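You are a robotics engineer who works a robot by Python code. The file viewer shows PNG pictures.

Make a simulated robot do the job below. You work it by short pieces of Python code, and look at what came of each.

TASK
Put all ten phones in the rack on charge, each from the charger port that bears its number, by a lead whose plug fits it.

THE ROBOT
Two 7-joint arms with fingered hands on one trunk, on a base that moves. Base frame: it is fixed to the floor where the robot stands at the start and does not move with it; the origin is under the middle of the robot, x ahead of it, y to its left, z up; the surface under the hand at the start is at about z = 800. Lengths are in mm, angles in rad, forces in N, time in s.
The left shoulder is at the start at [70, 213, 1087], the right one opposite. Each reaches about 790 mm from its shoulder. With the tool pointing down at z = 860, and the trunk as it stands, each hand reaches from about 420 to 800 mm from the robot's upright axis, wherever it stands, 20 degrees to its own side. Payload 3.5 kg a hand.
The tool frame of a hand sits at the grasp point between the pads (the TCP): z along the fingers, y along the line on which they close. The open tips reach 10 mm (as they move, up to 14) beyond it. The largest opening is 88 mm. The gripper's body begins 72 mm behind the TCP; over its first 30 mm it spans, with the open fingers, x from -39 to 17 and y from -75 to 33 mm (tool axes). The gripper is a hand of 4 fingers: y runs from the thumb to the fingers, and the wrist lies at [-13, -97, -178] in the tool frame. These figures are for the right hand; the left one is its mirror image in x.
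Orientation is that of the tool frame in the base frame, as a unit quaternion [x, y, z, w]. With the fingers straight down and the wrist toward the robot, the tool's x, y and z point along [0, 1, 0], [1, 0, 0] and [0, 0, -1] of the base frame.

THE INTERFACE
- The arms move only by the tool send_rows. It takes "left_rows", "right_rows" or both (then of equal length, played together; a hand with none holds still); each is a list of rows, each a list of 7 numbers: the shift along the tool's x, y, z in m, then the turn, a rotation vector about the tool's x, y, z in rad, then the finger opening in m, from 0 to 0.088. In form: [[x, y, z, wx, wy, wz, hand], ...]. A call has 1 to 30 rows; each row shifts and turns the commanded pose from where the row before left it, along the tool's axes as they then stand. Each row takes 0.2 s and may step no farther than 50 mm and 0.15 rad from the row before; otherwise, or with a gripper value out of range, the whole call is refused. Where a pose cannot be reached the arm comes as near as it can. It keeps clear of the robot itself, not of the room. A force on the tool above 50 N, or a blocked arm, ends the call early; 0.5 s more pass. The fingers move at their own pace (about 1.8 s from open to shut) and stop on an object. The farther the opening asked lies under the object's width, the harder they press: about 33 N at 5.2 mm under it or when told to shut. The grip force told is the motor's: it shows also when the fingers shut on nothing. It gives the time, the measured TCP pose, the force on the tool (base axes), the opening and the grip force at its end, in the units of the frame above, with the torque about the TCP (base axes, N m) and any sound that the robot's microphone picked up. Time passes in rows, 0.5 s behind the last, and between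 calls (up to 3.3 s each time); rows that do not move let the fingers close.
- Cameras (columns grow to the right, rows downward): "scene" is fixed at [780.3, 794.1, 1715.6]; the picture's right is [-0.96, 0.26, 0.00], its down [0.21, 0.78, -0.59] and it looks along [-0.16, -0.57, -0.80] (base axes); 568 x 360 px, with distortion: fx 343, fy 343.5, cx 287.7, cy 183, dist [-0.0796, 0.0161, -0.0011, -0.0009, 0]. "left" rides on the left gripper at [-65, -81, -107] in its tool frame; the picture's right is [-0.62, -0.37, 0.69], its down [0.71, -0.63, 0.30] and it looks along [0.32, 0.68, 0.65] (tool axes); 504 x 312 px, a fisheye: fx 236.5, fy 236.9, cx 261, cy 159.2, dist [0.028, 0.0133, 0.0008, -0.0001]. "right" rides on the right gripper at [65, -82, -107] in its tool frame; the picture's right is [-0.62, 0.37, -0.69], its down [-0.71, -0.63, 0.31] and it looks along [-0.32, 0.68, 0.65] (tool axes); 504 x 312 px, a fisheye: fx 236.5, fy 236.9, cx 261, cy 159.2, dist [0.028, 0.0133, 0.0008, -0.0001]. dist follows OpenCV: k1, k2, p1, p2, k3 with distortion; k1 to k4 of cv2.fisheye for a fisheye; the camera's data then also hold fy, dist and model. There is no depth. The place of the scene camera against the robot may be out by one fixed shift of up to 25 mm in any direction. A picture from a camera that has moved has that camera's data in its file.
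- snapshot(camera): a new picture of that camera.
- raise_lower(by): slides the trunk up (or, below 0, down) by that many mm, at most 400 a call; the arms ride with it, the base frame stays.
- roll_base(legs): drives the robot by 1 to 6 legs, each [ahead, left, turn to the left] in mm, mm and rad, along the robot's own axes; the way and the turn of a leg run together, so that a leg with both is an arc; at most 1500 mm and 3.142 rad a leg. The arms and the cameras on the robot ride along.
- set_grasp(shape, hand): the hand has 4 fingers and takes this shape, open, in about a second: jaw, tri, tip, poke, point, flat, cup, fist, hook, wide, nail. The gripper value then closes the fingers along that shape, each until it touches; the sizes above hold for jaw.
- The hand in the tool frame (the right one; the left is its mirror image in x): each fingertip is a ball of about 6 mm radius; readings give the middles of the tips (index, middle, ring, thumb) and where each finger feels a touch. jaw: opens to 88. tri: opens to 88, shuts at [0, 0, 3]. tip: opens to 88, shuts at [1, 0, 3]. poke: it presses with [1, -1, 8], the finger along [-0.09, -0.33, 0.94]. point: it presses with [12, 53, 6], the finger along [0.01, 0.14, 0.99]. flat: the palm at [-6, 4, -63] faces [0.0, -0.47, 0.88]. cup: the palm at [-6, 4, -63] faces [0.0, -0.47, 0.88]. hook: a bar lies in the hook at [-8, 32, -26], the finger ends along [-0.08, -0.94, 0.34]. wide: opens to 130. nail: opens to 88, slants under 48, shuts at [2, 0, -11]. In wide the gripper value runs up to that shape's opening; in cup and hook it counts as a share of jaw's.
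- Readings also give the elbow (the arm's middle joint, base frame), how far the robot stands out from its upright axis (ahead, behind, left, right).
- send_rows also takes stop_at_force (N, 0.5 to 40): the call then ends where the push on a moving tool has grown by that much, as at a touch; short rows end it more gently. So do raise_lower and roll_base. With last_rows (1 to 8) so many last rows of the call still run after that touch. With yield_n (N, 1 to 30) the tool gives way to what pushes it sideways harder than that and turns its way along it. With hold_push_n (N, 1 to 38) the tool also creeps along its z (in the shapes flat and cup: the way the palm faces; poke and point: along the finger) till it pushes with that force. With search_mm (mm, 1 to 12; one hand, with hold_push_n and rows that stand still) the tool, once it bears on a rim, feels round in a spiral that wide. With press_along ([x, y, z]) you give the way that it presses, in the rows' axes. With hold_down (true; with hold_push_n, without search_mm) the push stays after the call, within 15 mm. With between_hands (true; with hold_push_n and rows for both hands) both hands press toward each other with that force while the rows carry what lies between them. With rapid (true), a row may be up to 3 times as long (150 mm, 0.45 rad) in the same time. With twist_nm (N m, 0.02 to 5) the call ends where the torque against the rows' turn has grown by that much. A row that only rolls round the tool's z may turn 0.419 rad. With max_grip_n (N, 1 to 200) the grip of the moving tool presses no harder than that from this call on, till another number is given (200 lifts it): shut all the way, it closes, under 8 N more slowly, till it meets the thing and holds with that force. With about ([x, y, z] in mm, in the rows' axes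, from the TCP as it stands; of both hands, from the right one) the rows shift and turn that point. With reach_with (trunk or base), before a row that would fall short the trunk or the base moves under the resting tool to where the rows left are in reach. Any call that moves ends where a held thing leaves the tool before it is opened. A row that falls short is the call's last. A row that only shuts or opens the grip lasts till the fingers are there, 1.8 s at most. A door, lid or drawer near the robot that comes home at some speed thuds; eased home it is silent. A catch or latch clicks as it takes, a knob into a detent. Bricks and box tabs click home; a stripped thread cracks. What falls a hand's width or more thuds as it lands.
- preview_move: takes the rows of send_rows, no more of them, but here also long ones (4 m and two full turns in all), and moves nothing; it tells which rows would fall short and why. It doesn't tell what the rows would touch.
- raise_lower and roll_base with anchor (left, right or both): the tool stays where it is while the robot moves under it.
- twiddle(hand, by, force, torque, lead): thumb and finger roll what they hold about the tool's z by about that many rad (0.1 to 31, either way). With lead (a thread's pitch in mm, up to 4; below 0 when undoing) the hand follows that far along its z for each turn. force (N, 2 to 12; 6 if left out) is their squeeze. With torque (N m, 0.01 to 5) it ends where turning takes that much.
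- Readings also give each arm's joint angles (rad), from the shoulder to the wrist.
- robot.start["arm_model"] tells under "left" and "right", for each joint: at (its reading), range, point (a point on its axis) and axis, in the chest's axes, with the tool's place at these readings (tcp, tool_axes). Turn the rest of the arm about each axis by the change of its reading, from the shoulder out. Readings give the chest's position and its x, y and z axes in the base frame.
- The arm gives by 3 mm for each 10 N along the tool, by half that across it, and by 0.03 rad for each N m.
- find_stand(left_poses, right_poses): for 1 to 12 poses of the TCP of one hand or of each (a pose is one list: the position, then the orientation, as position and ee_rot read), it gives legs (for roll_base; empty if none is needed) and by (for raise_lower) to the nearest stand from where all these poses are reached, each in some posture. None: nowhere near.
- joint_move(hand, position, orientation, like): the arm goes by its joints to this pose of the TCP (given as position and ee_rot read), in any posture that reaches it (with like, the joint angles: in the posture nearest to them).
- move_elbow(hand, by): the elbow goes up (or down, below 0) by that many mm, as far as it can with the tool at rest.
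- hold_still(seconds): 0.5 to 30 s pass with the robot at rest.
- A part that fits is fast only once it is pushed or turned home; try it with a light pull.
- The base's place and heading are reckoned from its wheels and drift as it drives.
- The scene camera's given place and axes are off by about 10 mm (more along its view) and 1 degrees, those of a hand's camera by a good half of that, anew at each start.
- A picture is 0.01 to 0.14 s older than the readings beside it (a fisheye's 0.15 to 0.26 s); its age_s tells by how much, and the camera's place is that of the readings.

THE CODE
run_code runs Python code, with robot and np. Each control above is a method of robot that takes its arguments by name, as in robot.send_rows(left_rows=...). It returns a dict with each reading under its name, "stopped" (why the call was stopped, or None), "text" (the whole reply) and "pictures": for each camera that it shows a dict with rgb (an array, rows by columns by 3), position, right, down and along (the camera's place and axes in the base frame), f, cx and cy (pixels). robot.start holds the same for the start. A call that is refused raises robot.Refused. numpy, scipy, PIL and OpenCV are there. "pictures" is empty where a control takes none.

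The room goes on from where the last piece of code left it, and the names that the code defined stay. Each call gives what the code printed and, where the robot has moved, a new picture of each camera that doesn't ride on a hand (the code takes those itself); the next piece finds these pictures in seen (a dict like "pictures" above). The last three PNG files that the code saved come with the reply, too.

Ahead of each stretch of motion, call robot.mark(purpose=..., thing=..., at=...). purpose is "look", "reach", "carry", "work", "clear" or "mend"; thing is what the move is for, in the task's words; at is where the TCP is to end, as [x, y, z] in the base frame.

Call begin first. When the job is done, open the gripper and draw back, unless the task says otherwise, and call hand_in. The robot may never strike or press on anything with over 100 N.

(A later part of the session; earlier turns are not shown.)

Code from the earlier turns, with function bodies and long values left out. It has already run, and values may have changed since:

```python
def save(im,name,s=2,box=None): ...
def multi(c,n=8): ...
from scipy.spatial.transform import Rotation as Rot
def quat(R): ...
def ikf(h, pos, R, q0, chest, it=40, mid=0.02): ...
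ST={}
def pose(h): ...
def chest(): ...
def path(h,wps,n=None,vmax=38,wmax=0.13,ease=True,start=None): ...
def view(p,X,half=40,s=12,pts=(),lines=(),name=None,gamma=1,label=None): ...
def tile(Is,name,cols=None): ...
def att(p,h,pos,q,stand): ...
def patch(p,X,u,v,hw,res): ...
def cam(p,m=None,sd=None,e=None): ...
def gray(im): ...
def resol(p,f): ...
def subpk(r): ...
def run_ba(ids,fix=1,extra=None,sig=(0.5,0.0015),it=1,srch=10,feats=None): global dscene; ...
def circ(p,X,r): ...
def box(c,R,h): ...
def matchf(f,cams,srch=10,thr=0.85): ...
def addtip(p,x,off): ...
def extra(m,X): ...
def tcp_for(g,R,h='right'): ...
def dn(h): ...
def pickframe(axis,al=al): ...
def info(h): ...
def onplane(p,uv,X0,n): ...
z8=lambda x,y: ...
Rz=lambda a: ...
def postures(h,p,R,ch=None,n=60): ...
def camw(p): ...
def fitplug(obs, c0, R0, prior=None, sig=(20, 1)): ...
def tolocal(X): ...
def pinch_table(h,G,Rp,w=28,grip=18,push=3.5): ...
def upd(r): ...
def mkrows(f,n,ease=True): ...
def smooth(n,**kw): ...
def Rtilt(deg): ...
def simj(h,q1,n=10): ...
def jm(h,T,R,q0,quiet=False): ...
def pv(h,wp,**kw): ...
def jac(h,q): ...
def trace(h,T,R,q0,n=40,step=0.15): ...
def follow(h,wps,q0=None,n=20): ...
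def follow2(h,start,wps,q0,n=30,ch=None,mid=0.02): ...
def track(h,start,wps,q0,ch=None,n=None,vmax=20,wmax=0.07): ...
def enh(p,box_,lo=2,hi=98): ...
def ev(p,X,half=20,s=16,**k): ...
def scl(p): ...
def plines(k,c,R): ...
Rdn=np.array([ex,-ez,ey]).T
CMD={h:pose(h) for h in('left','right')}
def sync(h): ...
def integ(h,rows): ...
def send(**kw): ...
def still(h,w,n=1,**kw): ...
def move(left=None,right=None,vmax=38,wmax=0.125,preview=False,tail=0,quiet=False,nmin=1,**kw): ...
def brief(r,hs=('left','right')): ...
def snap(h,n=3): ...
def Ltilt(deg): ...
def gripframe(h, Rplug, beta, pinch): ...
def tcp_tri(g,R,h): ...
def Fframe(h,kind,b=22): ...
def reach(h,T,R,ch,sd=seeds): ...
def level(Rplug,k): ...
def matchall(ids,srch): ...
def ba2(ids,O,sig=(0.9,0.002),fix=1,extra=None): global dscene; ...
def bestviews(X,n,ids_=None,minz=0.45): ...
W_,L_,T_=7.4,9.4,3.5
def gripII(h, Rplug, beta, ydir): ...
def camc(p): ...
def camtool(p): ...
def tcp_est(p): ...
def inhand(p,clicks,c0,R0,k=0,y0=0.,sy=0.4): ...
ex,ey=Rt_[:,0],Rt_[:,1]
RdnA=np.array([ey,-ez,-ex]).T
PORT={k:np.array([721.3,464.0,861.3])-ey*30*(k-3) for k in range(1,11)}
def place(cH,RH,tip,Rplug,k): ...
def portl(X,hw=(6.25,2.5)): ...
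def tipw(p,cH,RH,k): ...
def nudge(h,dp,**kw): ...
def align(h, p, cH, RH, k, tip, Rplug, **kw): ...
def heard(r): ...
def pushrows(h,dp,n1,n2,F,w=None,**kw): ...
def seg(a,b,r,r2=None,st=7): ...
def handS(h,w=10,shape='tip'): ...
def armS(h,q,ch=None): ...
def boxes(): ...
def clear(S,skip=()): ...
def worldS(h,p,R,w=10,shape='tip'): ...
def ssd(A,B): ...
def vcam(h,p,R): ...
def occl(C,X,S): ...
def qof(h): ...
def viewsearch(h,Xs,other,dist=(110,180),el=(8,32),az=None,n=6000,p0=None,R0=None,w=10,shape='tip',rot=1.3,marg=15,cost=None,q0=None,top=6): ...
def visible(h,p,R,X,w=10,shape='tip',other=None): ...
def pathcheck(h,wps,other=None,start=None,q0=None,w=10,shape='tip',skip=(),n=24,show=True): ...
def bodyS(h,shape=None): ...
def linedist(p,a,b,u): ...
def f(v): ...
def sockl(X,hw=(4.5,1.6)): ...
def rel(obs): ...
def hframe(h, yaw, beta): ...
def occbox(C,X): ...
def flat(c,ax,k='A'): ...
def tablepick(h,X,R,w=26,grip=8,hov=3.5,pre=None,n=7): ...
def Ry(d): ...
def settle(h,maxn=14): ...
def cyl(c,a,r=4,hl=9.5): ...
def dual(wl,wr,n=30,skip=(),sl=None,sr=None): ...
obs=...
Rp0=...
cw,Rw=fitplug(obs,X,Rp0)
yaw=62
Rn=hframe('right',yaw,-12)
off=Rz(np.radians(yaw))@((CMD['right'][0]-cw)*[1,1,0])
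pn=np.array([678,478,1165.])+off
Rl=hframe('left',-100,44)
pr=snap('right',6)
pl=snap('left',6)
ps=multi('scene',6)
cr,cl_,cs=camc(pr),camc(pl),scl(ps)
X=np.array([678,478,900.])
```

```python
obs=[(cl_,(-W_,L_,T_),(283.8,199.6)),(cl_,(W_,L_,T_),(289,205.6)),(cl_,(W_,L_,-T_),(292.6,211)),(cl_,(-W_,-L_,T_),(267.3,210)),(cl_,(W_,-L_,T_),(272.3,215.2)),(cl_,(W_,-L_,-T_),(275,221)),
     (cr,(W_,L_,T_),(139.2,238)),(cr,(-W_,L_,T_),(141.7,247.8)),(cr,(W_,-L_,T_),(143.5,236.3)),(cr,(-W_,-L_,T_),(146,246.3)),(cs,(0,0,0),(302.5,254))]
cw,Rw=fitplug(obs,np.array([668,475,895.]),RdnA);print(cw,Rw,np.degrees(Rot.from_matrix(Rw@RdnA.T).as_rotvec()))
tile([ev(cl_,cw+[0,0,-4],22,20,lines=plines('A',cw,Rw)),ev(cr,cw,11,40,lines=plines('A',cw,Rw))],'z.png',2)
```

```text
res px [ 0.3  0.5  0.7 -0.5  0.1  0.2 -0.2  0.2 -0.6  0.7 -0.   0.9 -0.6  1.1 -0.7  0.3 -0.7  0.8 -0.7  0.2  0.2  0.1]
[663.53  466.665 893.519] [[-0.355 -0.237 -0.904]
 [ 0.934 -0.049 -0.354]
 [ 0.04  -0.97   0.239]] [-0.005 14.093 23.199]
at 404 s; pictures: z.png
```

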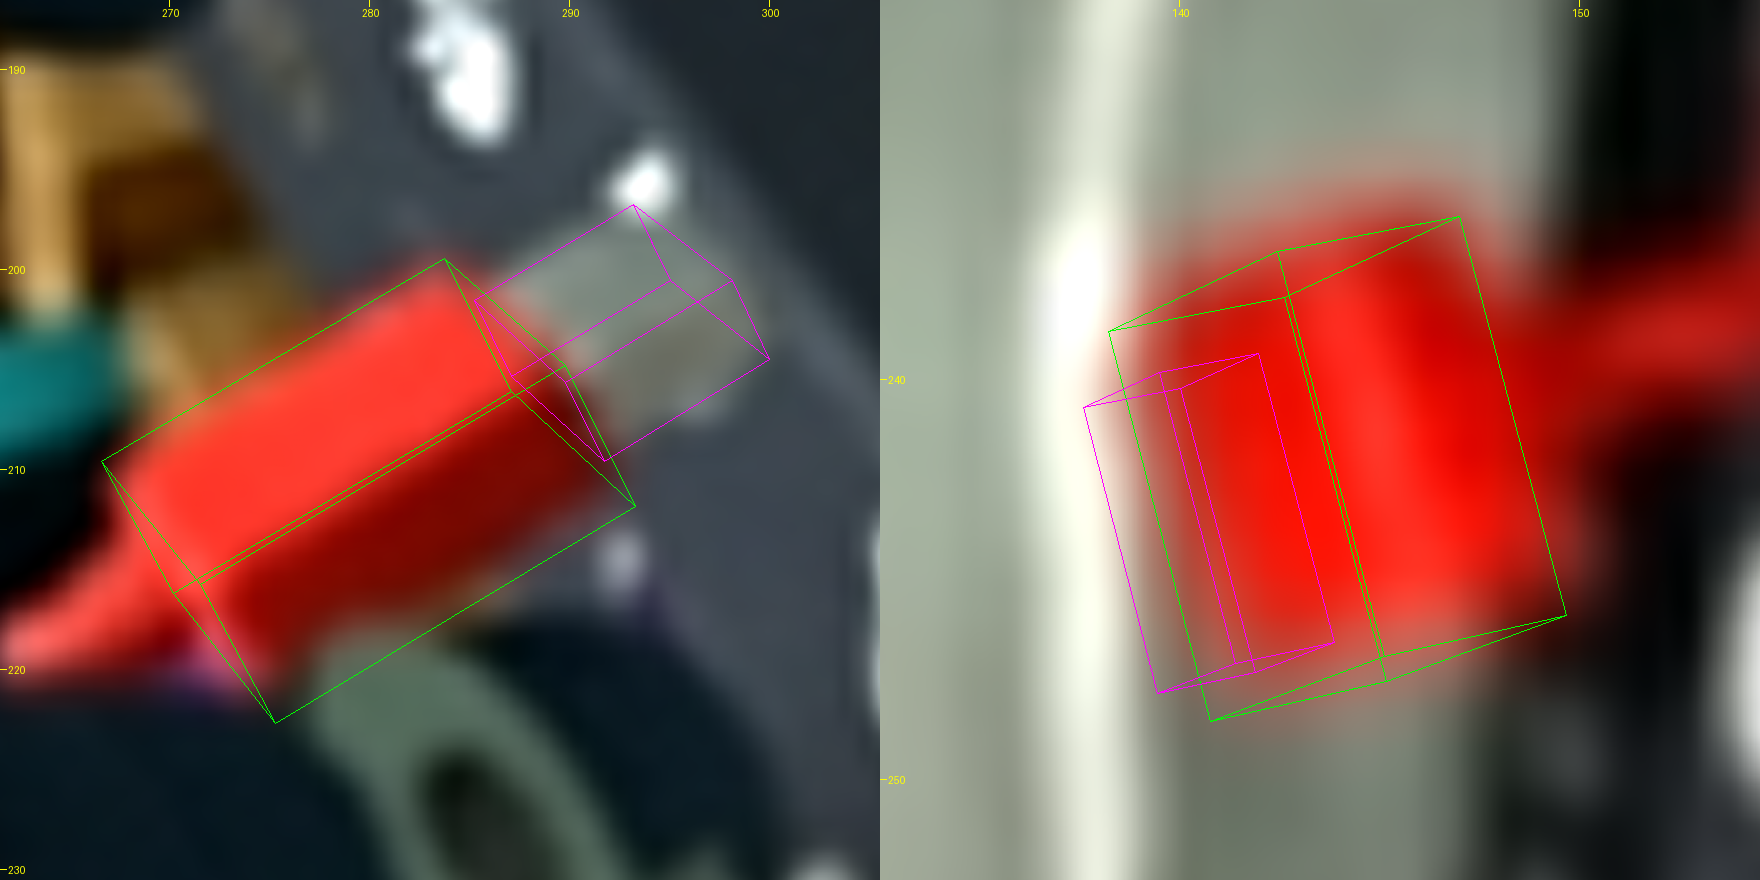

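```python
Rg=gripII('left',Rw,47,-ey);g=cw-1.0*Rw[:,1];T=tcp_for(g,Rg,'left')
wl=[(T+Rw[:,2]*22,Rg,28),(T,Rg,26)]
pathcheck('left',wl,bodyS('right'))
r=smooth(9,left=wl,tail=1)
pl=snap('left',5);pr=snap('right',3);cl_=camc(pl);cr=camc(pr);t,R=tcp_est(pl);tips=t+np.array(ST['left_fingertips'])@R.T;print(((tips[[0,3]]-cw)@Rw).round(1))
tile([ev(cl_,cw,28,16,lines=plines('A',cw,Rw),pts=list(tips[[0,3]])),ev(cr,cw,16,28,lines=plines('A',cw,Rw),pts=list(tips[[0,3]]))],'z.png',2)
```

```text
left rows 5 hand (np.float64(26.0), 'charger', np.float64(1.0)) arm (np.float64(144.6), 'charger') other 135 ikerr 0.0 margin 0.41 [ 1.91  0.47  0.86  1.91  0.37  0.46 -1.73]
t 406.7 stopped=None
 left p=[664.0, 464.4, 895.6] F=[-0.3, 0.9, 0.0] w=25.5 g=0.1 q=[ 1.91  0.46  0.87  1.91  0.38  0.45 -1.72]
  err left [ 1.1 -1.9 -1.3] [0.3 0.4 0.1]
[[-21.    1.4  -1.1]
 [ 18.3   1.6  -1.1]]
at 407 s; pictures: scene, z.png
```

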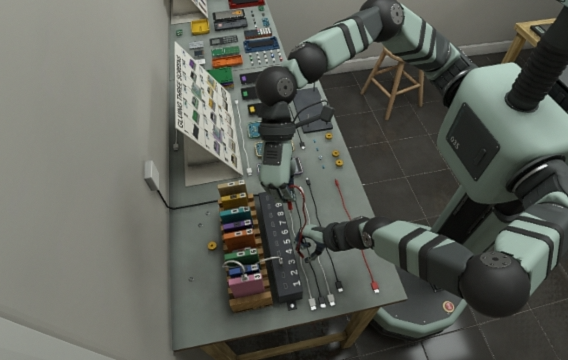

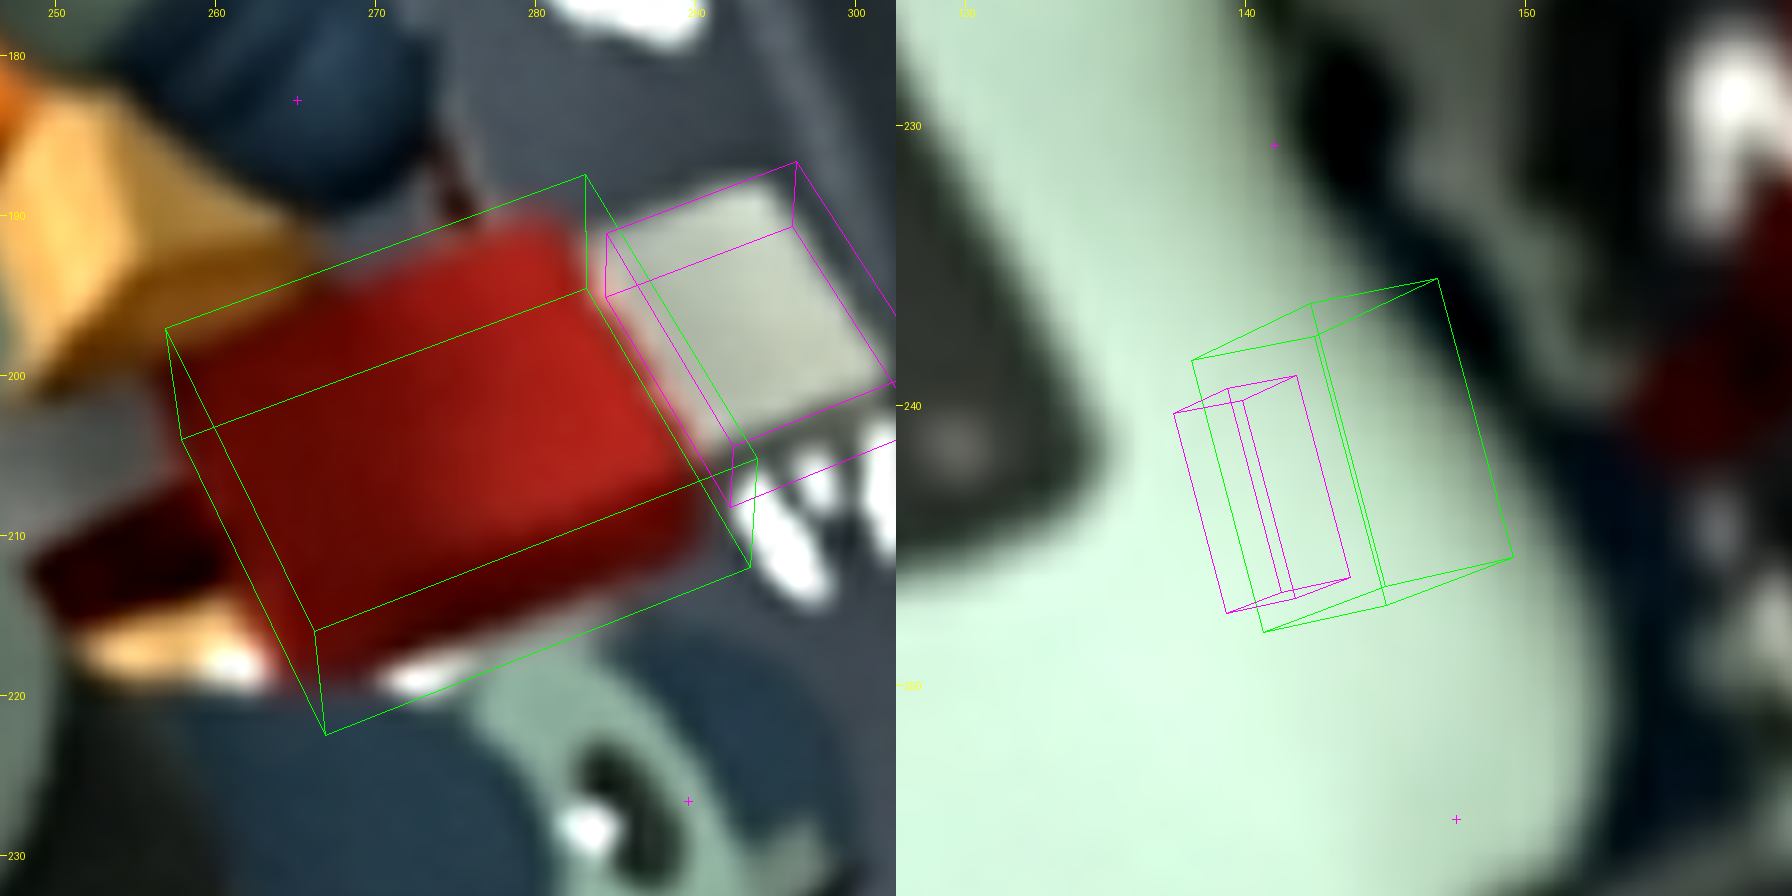

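```python
p,R0=CMD['left'];r=move(left=(p-3*Rw[:,1]+0.8*Rw[:,2]+1.0*Rw[:,0],R0,20),nmin=2,quiet=True)
r=still('left',0,1,max_grip_n=6);r=still('left',0,2,max_grip_n=9);brief(r,['left']);info('left')
pl=snap('left',5);q=camtool(pl);t,R=tcp_est(pl)
cA=R.T@(cw+[0,0,1]-t);RA_=R.T@Rw;print(cA)
ev(q,cA+4*RA_[:,1],28,18,lines=plines('A',cA,RA_),name='z.png')
```

```text
t 410.5 stopped=None
 left p=[663.1, 464.7, 898.7] F=[-0.1, -0.09, 0.01] w=0.0 g=8.9 q=[ 1.92  0.47  0.87  1.92  0.39  0.45 -1.71]
  tips [[-2.2, 2.2, 2.5], [0.8, -5.6, 2.1]] mid [663.1 466.6 896.5] touch None
[-1.172 -0.504  4.415]
at 411 s; pictures: scene, z.png
```

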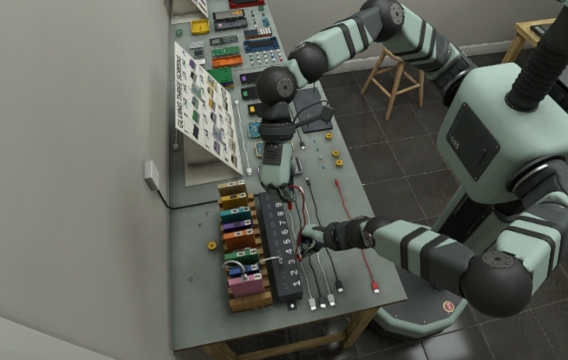

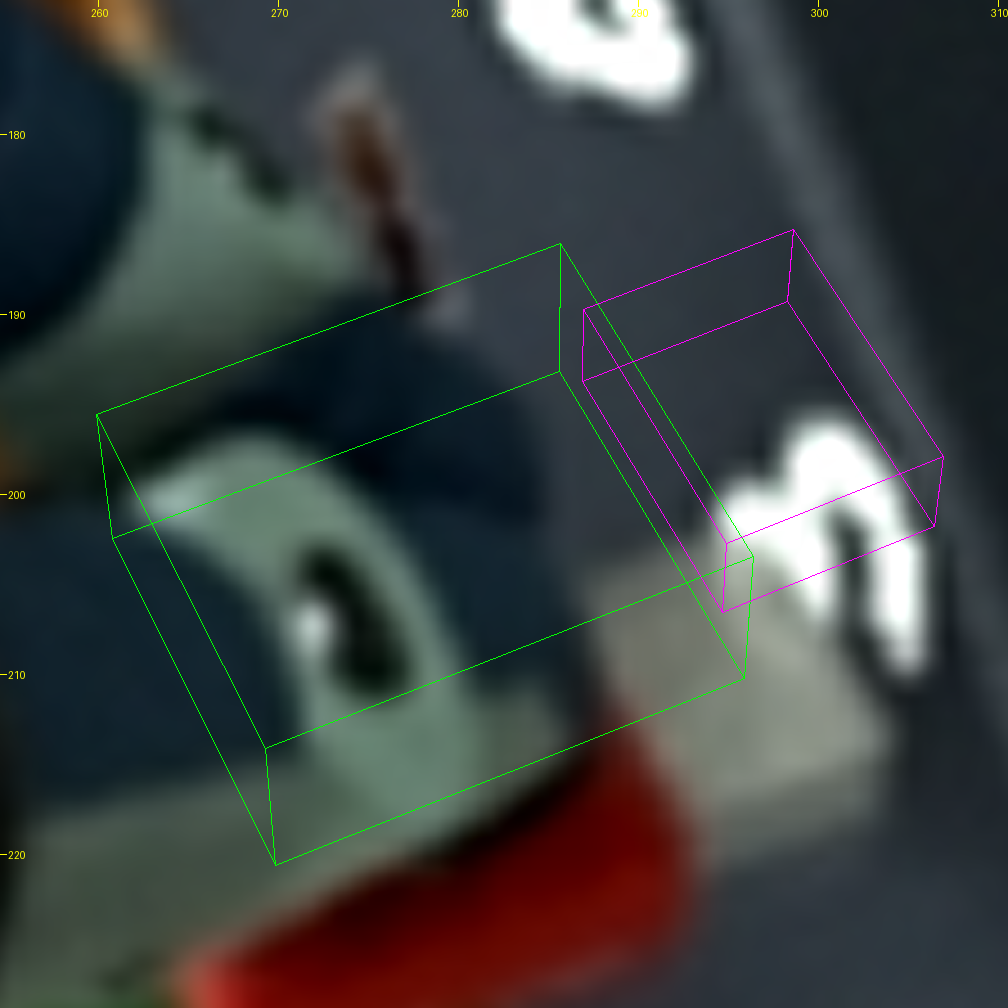

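```python
robot.mark(purpose='mend',thing='USB-A plug of the red lead, missed pinch',at=[664,465,898])
Rg=gripII('left',Rw,60,-ey);T=tcp_for(cw-1.0*Rw[:,1],Rg,'left')
r=smooth(7,left=[(CMD['left'][0]+[-3,0,0],CMD['left'][1],28),(T+Rw[:,2]*3,Rg,28)],tail=2)
settle('left')
pl=snap('left',5);pr=snap('right',5);cl_=camc(pl);cr=camc(pr);t,R=tcp_est(pl);tips=t+np.array(ST['left_fingertips'])@R.T;print(((tips[[0,3]]-cw)@Rw).round(1))
tile([ev(cl_,cw+[0,0,-3],28,16,lines=plines('A',cw,Rw),pts=list(tips[[0,3]])),ev(cr,cw,16,28,lines=plines('A',cw,Rw),pts=list(tips[[0,3]]))],'z.png',2)
```

```text
t 413.2 stopped=None
 left p=[658.5, 467.1, 896.7] F=[0.14, 0.18, 0.39] w=28.8 g=0.2 q=[ 1.89  0.43  0.8   2.02  0.27  0.78 -1.86]
  err left [-1.2  2.  -0.6] [-0.1  0.   0.1]
settled after 3 8
[[-18.6  -0.3   3. ]
 [ 23.1  -0.4   4.1]]
at 413 s; pictures: scene, z.png
```

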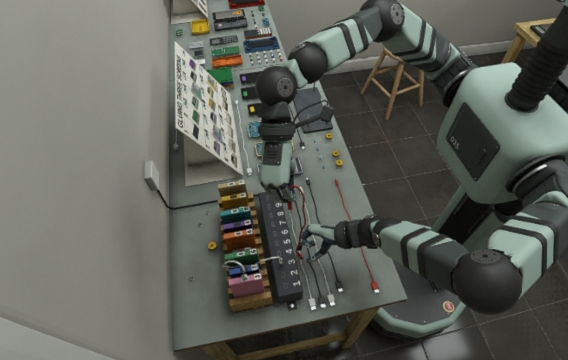

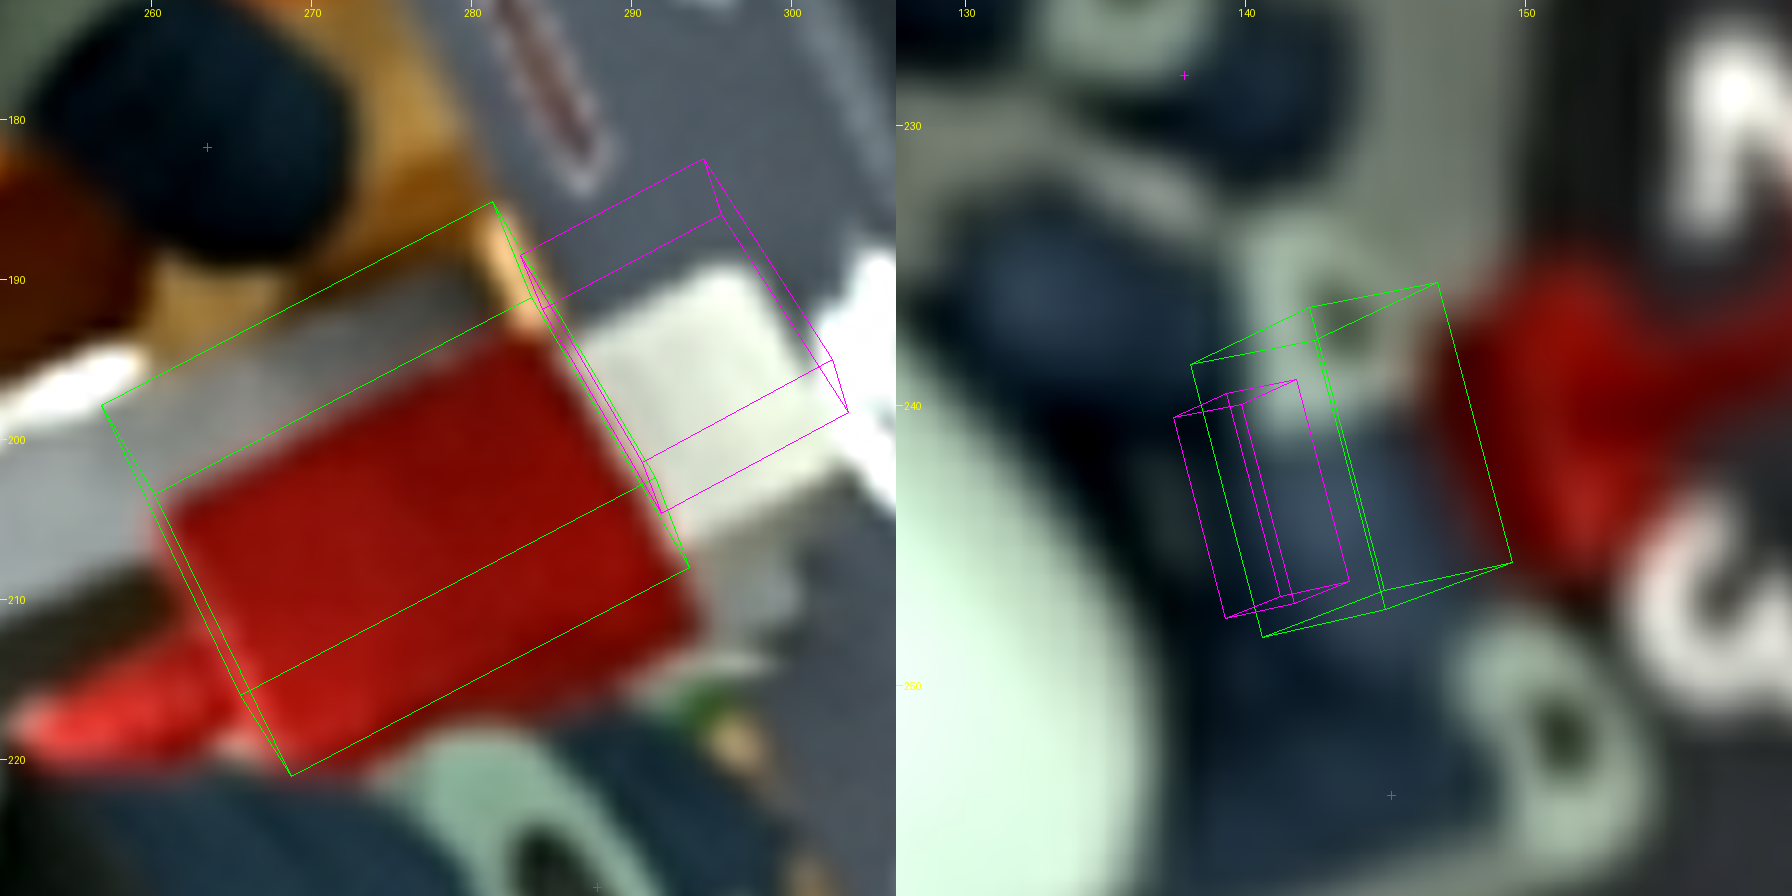

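```python
obs=[(cl_,(-W_,L_,T_),(284,193.2)),(cl_,(W_,L_,-T_),(294.6,212)),(cl_,(-W_,-L_,T_),(260.8,204.3)),(cl_,(-6,18.5,2.25),(296.5,188.5)),(cl_,(0,-L_-9,0),(252.5,218.3)),
     (cr,(W_,L_,T_),(146.3,237.5)),(cr,(W_,-L_,T_),(150.3,235.5)),(cr,(-W_,-L_,T_),(152,246))]
cw,Rw=fitplug(obs,cw,Rw,sig=(20,0.15));print(cw,np.degrees(Rot.from_matrix(Rw@RdnA.T).as_rotvec()),((tips[[0,3]]-cw)@Rw).round(1))
tile([ev(cl_,cw+[0,0,-3],28,16,lines=plines('A',cw,Rw),pts=list(tips[[0,3]])),ev(cr,cw,28,16,lines=plines('A',cw,Rw),pts=list(tips[[0,3]]))],'z.png',2);save(pr,'r.png',3)
```

```text
res px [-0.1 -0.6 -1.   0.7 -0.3 -0.6 -0.3  0.8  1.7  0.7 -0.5  0.6  0.3  1.1 -1.   0. ]
[674.555 468.567 891.148] [ 1.181 15.567 10.409] [[-19.1  -0.5  10.3]
 [ 21.3   1.6  20.4]]
at 413 s; pictures: z.png, r.png
```

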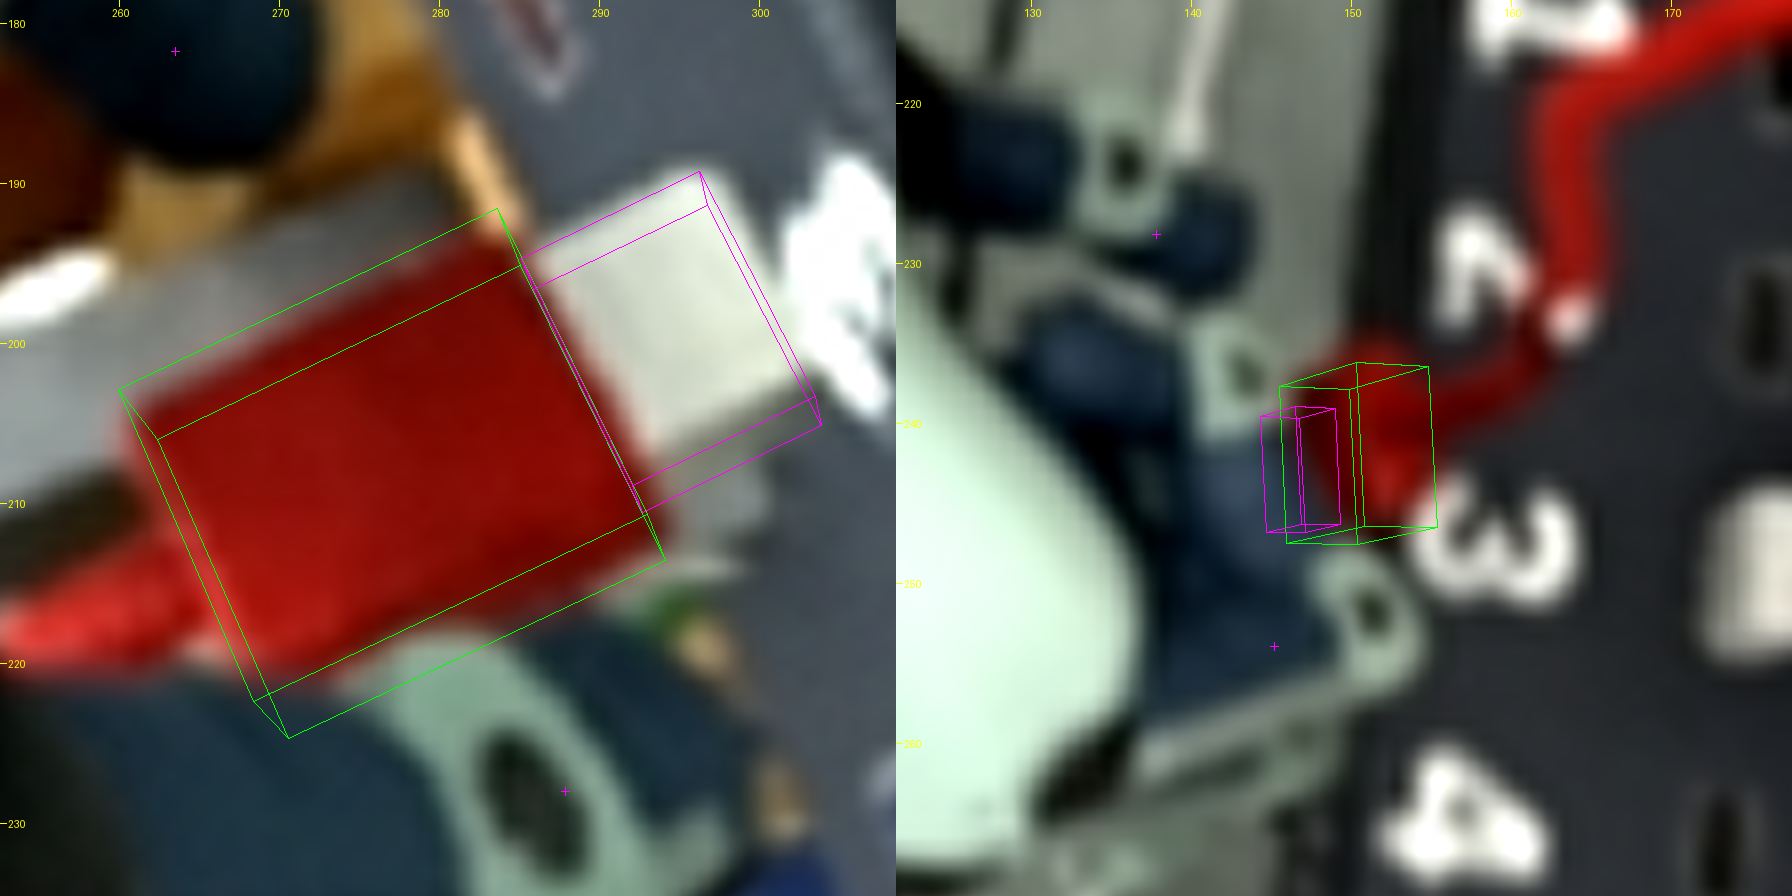

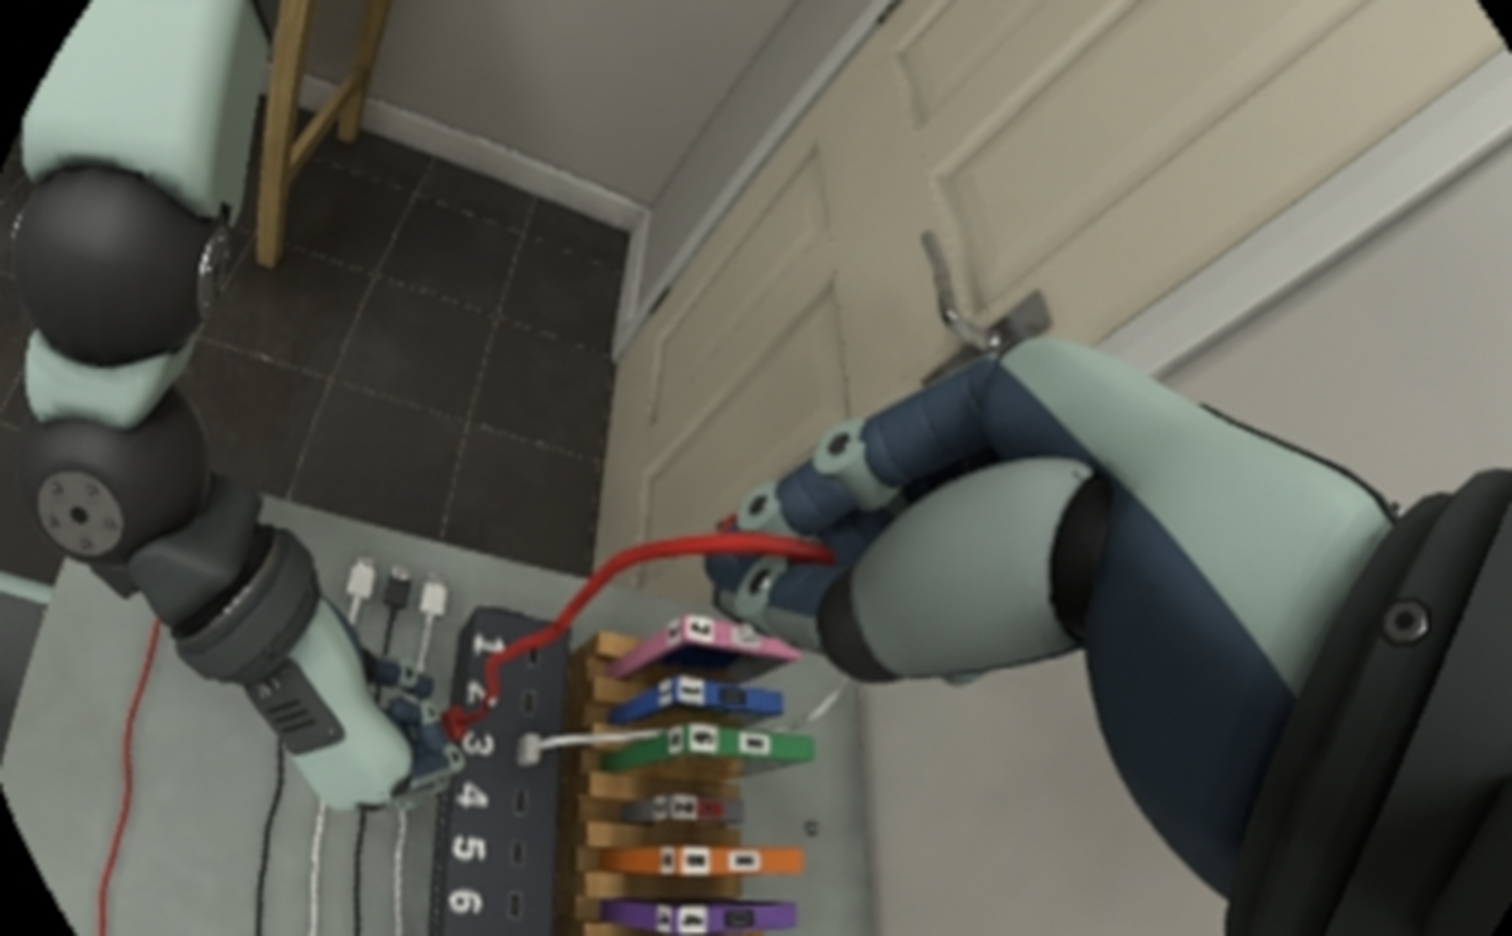

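```python
Rg=gripII('left',Rw,58,-ey);T=tcp_for(cw-1.0*Rw[:,1],Rg,'left')
r=smooth(6,left=(T+(CMD['left'][0]-t)*0.5,Rg,25),tail=1)
pl=snap('left',5);pr=snap('right',5);cl_=camc(pl);cr=camc(pr);t,R=tcp_est(pl);tips=t+np.array(ST['left_fingertips'])@R.T;print(((tips[[0,3]]-cw)@Rw).round(1))
tile([ev(cl_,cw+[0,0,-3],28,16,lines=plines('A',cw,Rw),pts=list(tips[[0,3]])),ev(cr,cw,16,28,lines=plines('A',cw,Rw),pts=list(tips[[0,3]]))],'z.png',2)
```

```text
t 415.0 stopped=None
 left p=[675.1, 469.5, 894.2] F=[-0.2, -0.1, -0.9] w=22.3 g=0.0 q=[ 1.9   0.52  0.74  1.92  0.07  0.43 -2.14]
  err left [ 0.7  2.  -0.5] [ 0.2 -0.2  0.4]
[[-17.    0.1  -1.8]
 [ 19.8  -2.1  -2.4]]
at 415 s; pictures: scene, z.png
```

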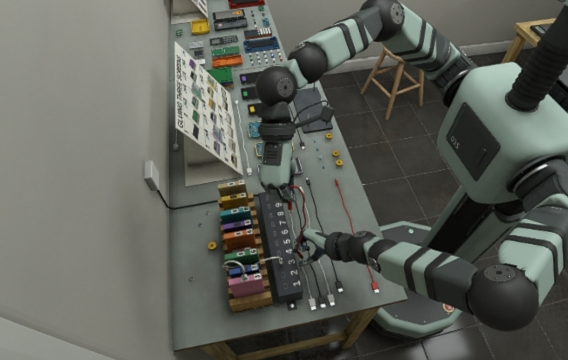

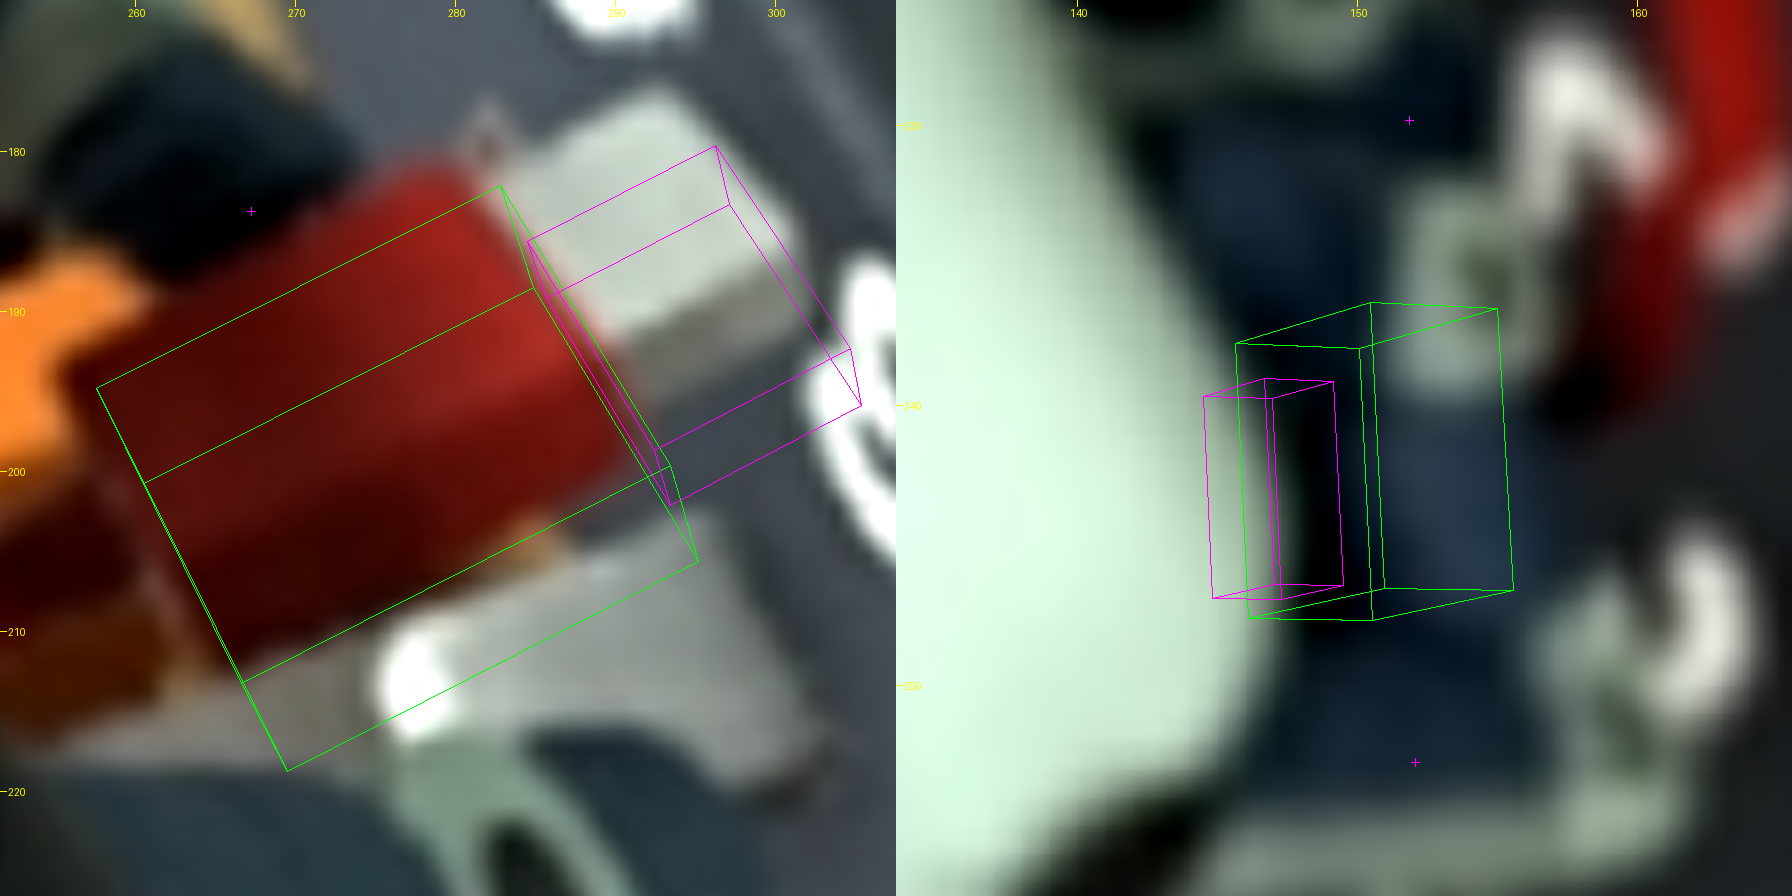

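```python
p,R0=CMD['left'];r=move(left=(p-3*Rw[:,0]+2*Rw[:,2]-0.7*Rw[:,1],R0,25),nmin=2,tail=1,quiet=True)
pl=snap('left',5);pr=snap('right',5);ps=multi('scene',6);q=camtool(pl);cr=camc(pr);t,R=tcp_est(pl);tp=np.array(ST['left_fingertips'])
RA_=R.T@Rw;cA=tp[[0,3]].mean(0)+RA_[:,1]*1.0
tile([ev(q,cA+3*RA_[:,1],28,16,lines=plines('A',cA,RA_),pts=list(tp[[0,3]])),ev(cr,cw,16,28,lines=plines('A',cw,Rw)),ev(scl(ps),cw,14,32,lines=plines('A',cw,Rw),pts=list((t+tp@R.T)[[0,3]]))],'z.png',2)
```

```text
at 416 s; pictures: scene, z.png
```

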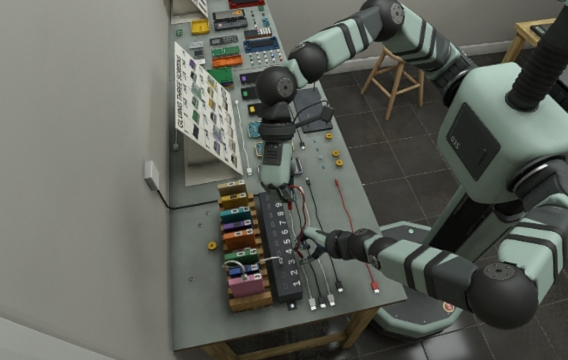

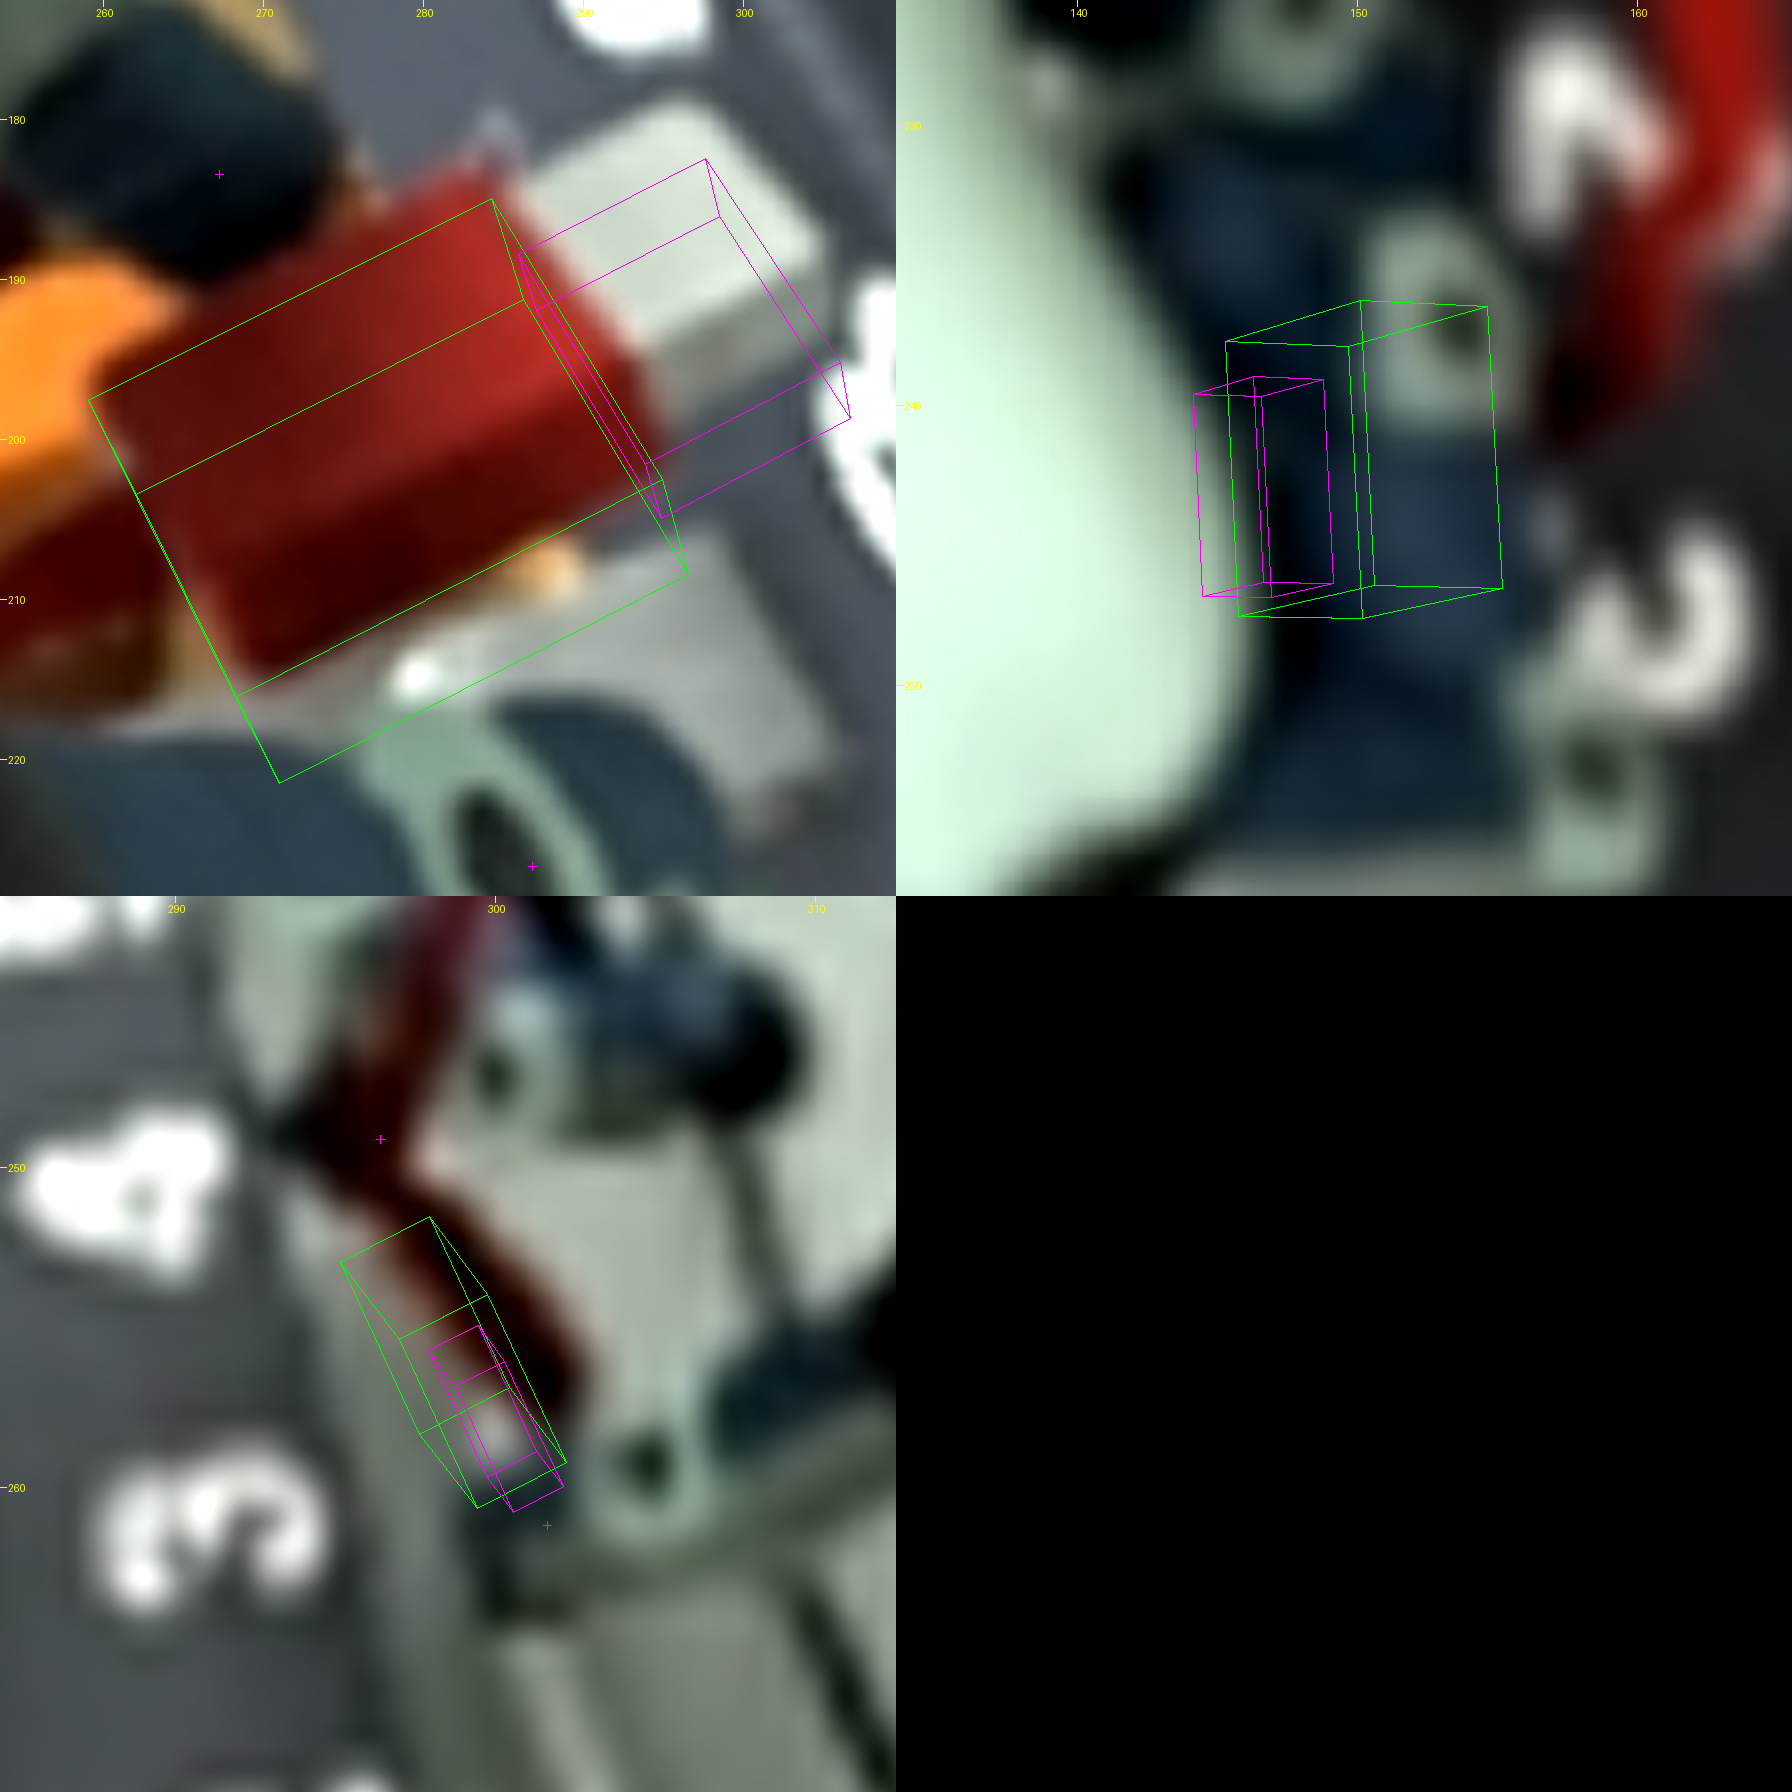

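```python
cl_=vcam('left',t,R);cl_['rgb']=pl['rgb'];cs=scl(ps)
obs=[(cl_,(-W_,L_,T_),(283.8,182.5)),(cl_,(W_,L_,T_),(293.5,195)),(cl_,(W_,L_,-T_),(295.5,202)),(cl_,(-W_,-L_,T_),(258.8,196)),(cl_,(W_,-L_,T_),(266.5,209)),(cl_,(W_,-L_,-T_),(268.8,215.5)),(cl_,(-6,18.5,2.25),(296.7,178)),(cl_,(6,18.5,2.25),(305,188))]+[(cs,(0,0,0),(299.8,254.6))]*3
cw,Rw=fitplug(obs,cw,Rw,sig=(20,0.5));tips=t+tp@R.T;print(cw,np.degrees(Rot.from_matrix(Rw@RdnA.T).as_rotvec()),((tips[[0,3]]-cw)@Rw).round(1))
```

```text
res px [-0.2 -0.1 -0.6 -0.1  0.   0.1  0.2 -0.7 -0.  -0.1  1.1  0.3 -0.1  0.5 -0.3  0.2  0.2 -0.3  0.2 -0.3  0.2 -0.3]
[670.268 465.609 893.631] [ 1.578 15.278 23.933] [[-17.2  -0.2   1.3]
 [ 18.3  -3.3  -8. ]]
at 416 s; pictures: none, as the robot has not moved
```

```python
def goto_rel(h,t,R,T,Rt,w,**kw):
    c0,R0=CMD[h];return move(**{h:(c0+(T-t),Rt@R.T@R0,w)},**kw)
Rg=gripII('left',Rw,59,-ey);T=cw-1.0*Rw[:,1]-Rg@tp[[0,3]].mean(0)
r=goto_rel('left',t,R,T,Rg,22,nmin=4,tail=1,quiet=True)
pl=snap('left',3);ps=multi('scene',6);q=camtool(pl);t,R=tcp_est(pl);tp=np.array(ST['left_fingertips'])
RA_=R.T@Rw;cA=tp[[0,3]].mean(0)+RA_[:,1]*1.0
tile([ev(q,cA+3*RA_[:,1],28,14,lines=plines('A',cA,RA_),pts=list(tp[[0,3]])),ev(scl(ps),cw,14,28,lines=plines('A',cw,Rw),pts=list((t+tp@R.T)[[0,3]]))],'z.png',2)
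```

```text
at 418 s; pictures: scene, z.png
```

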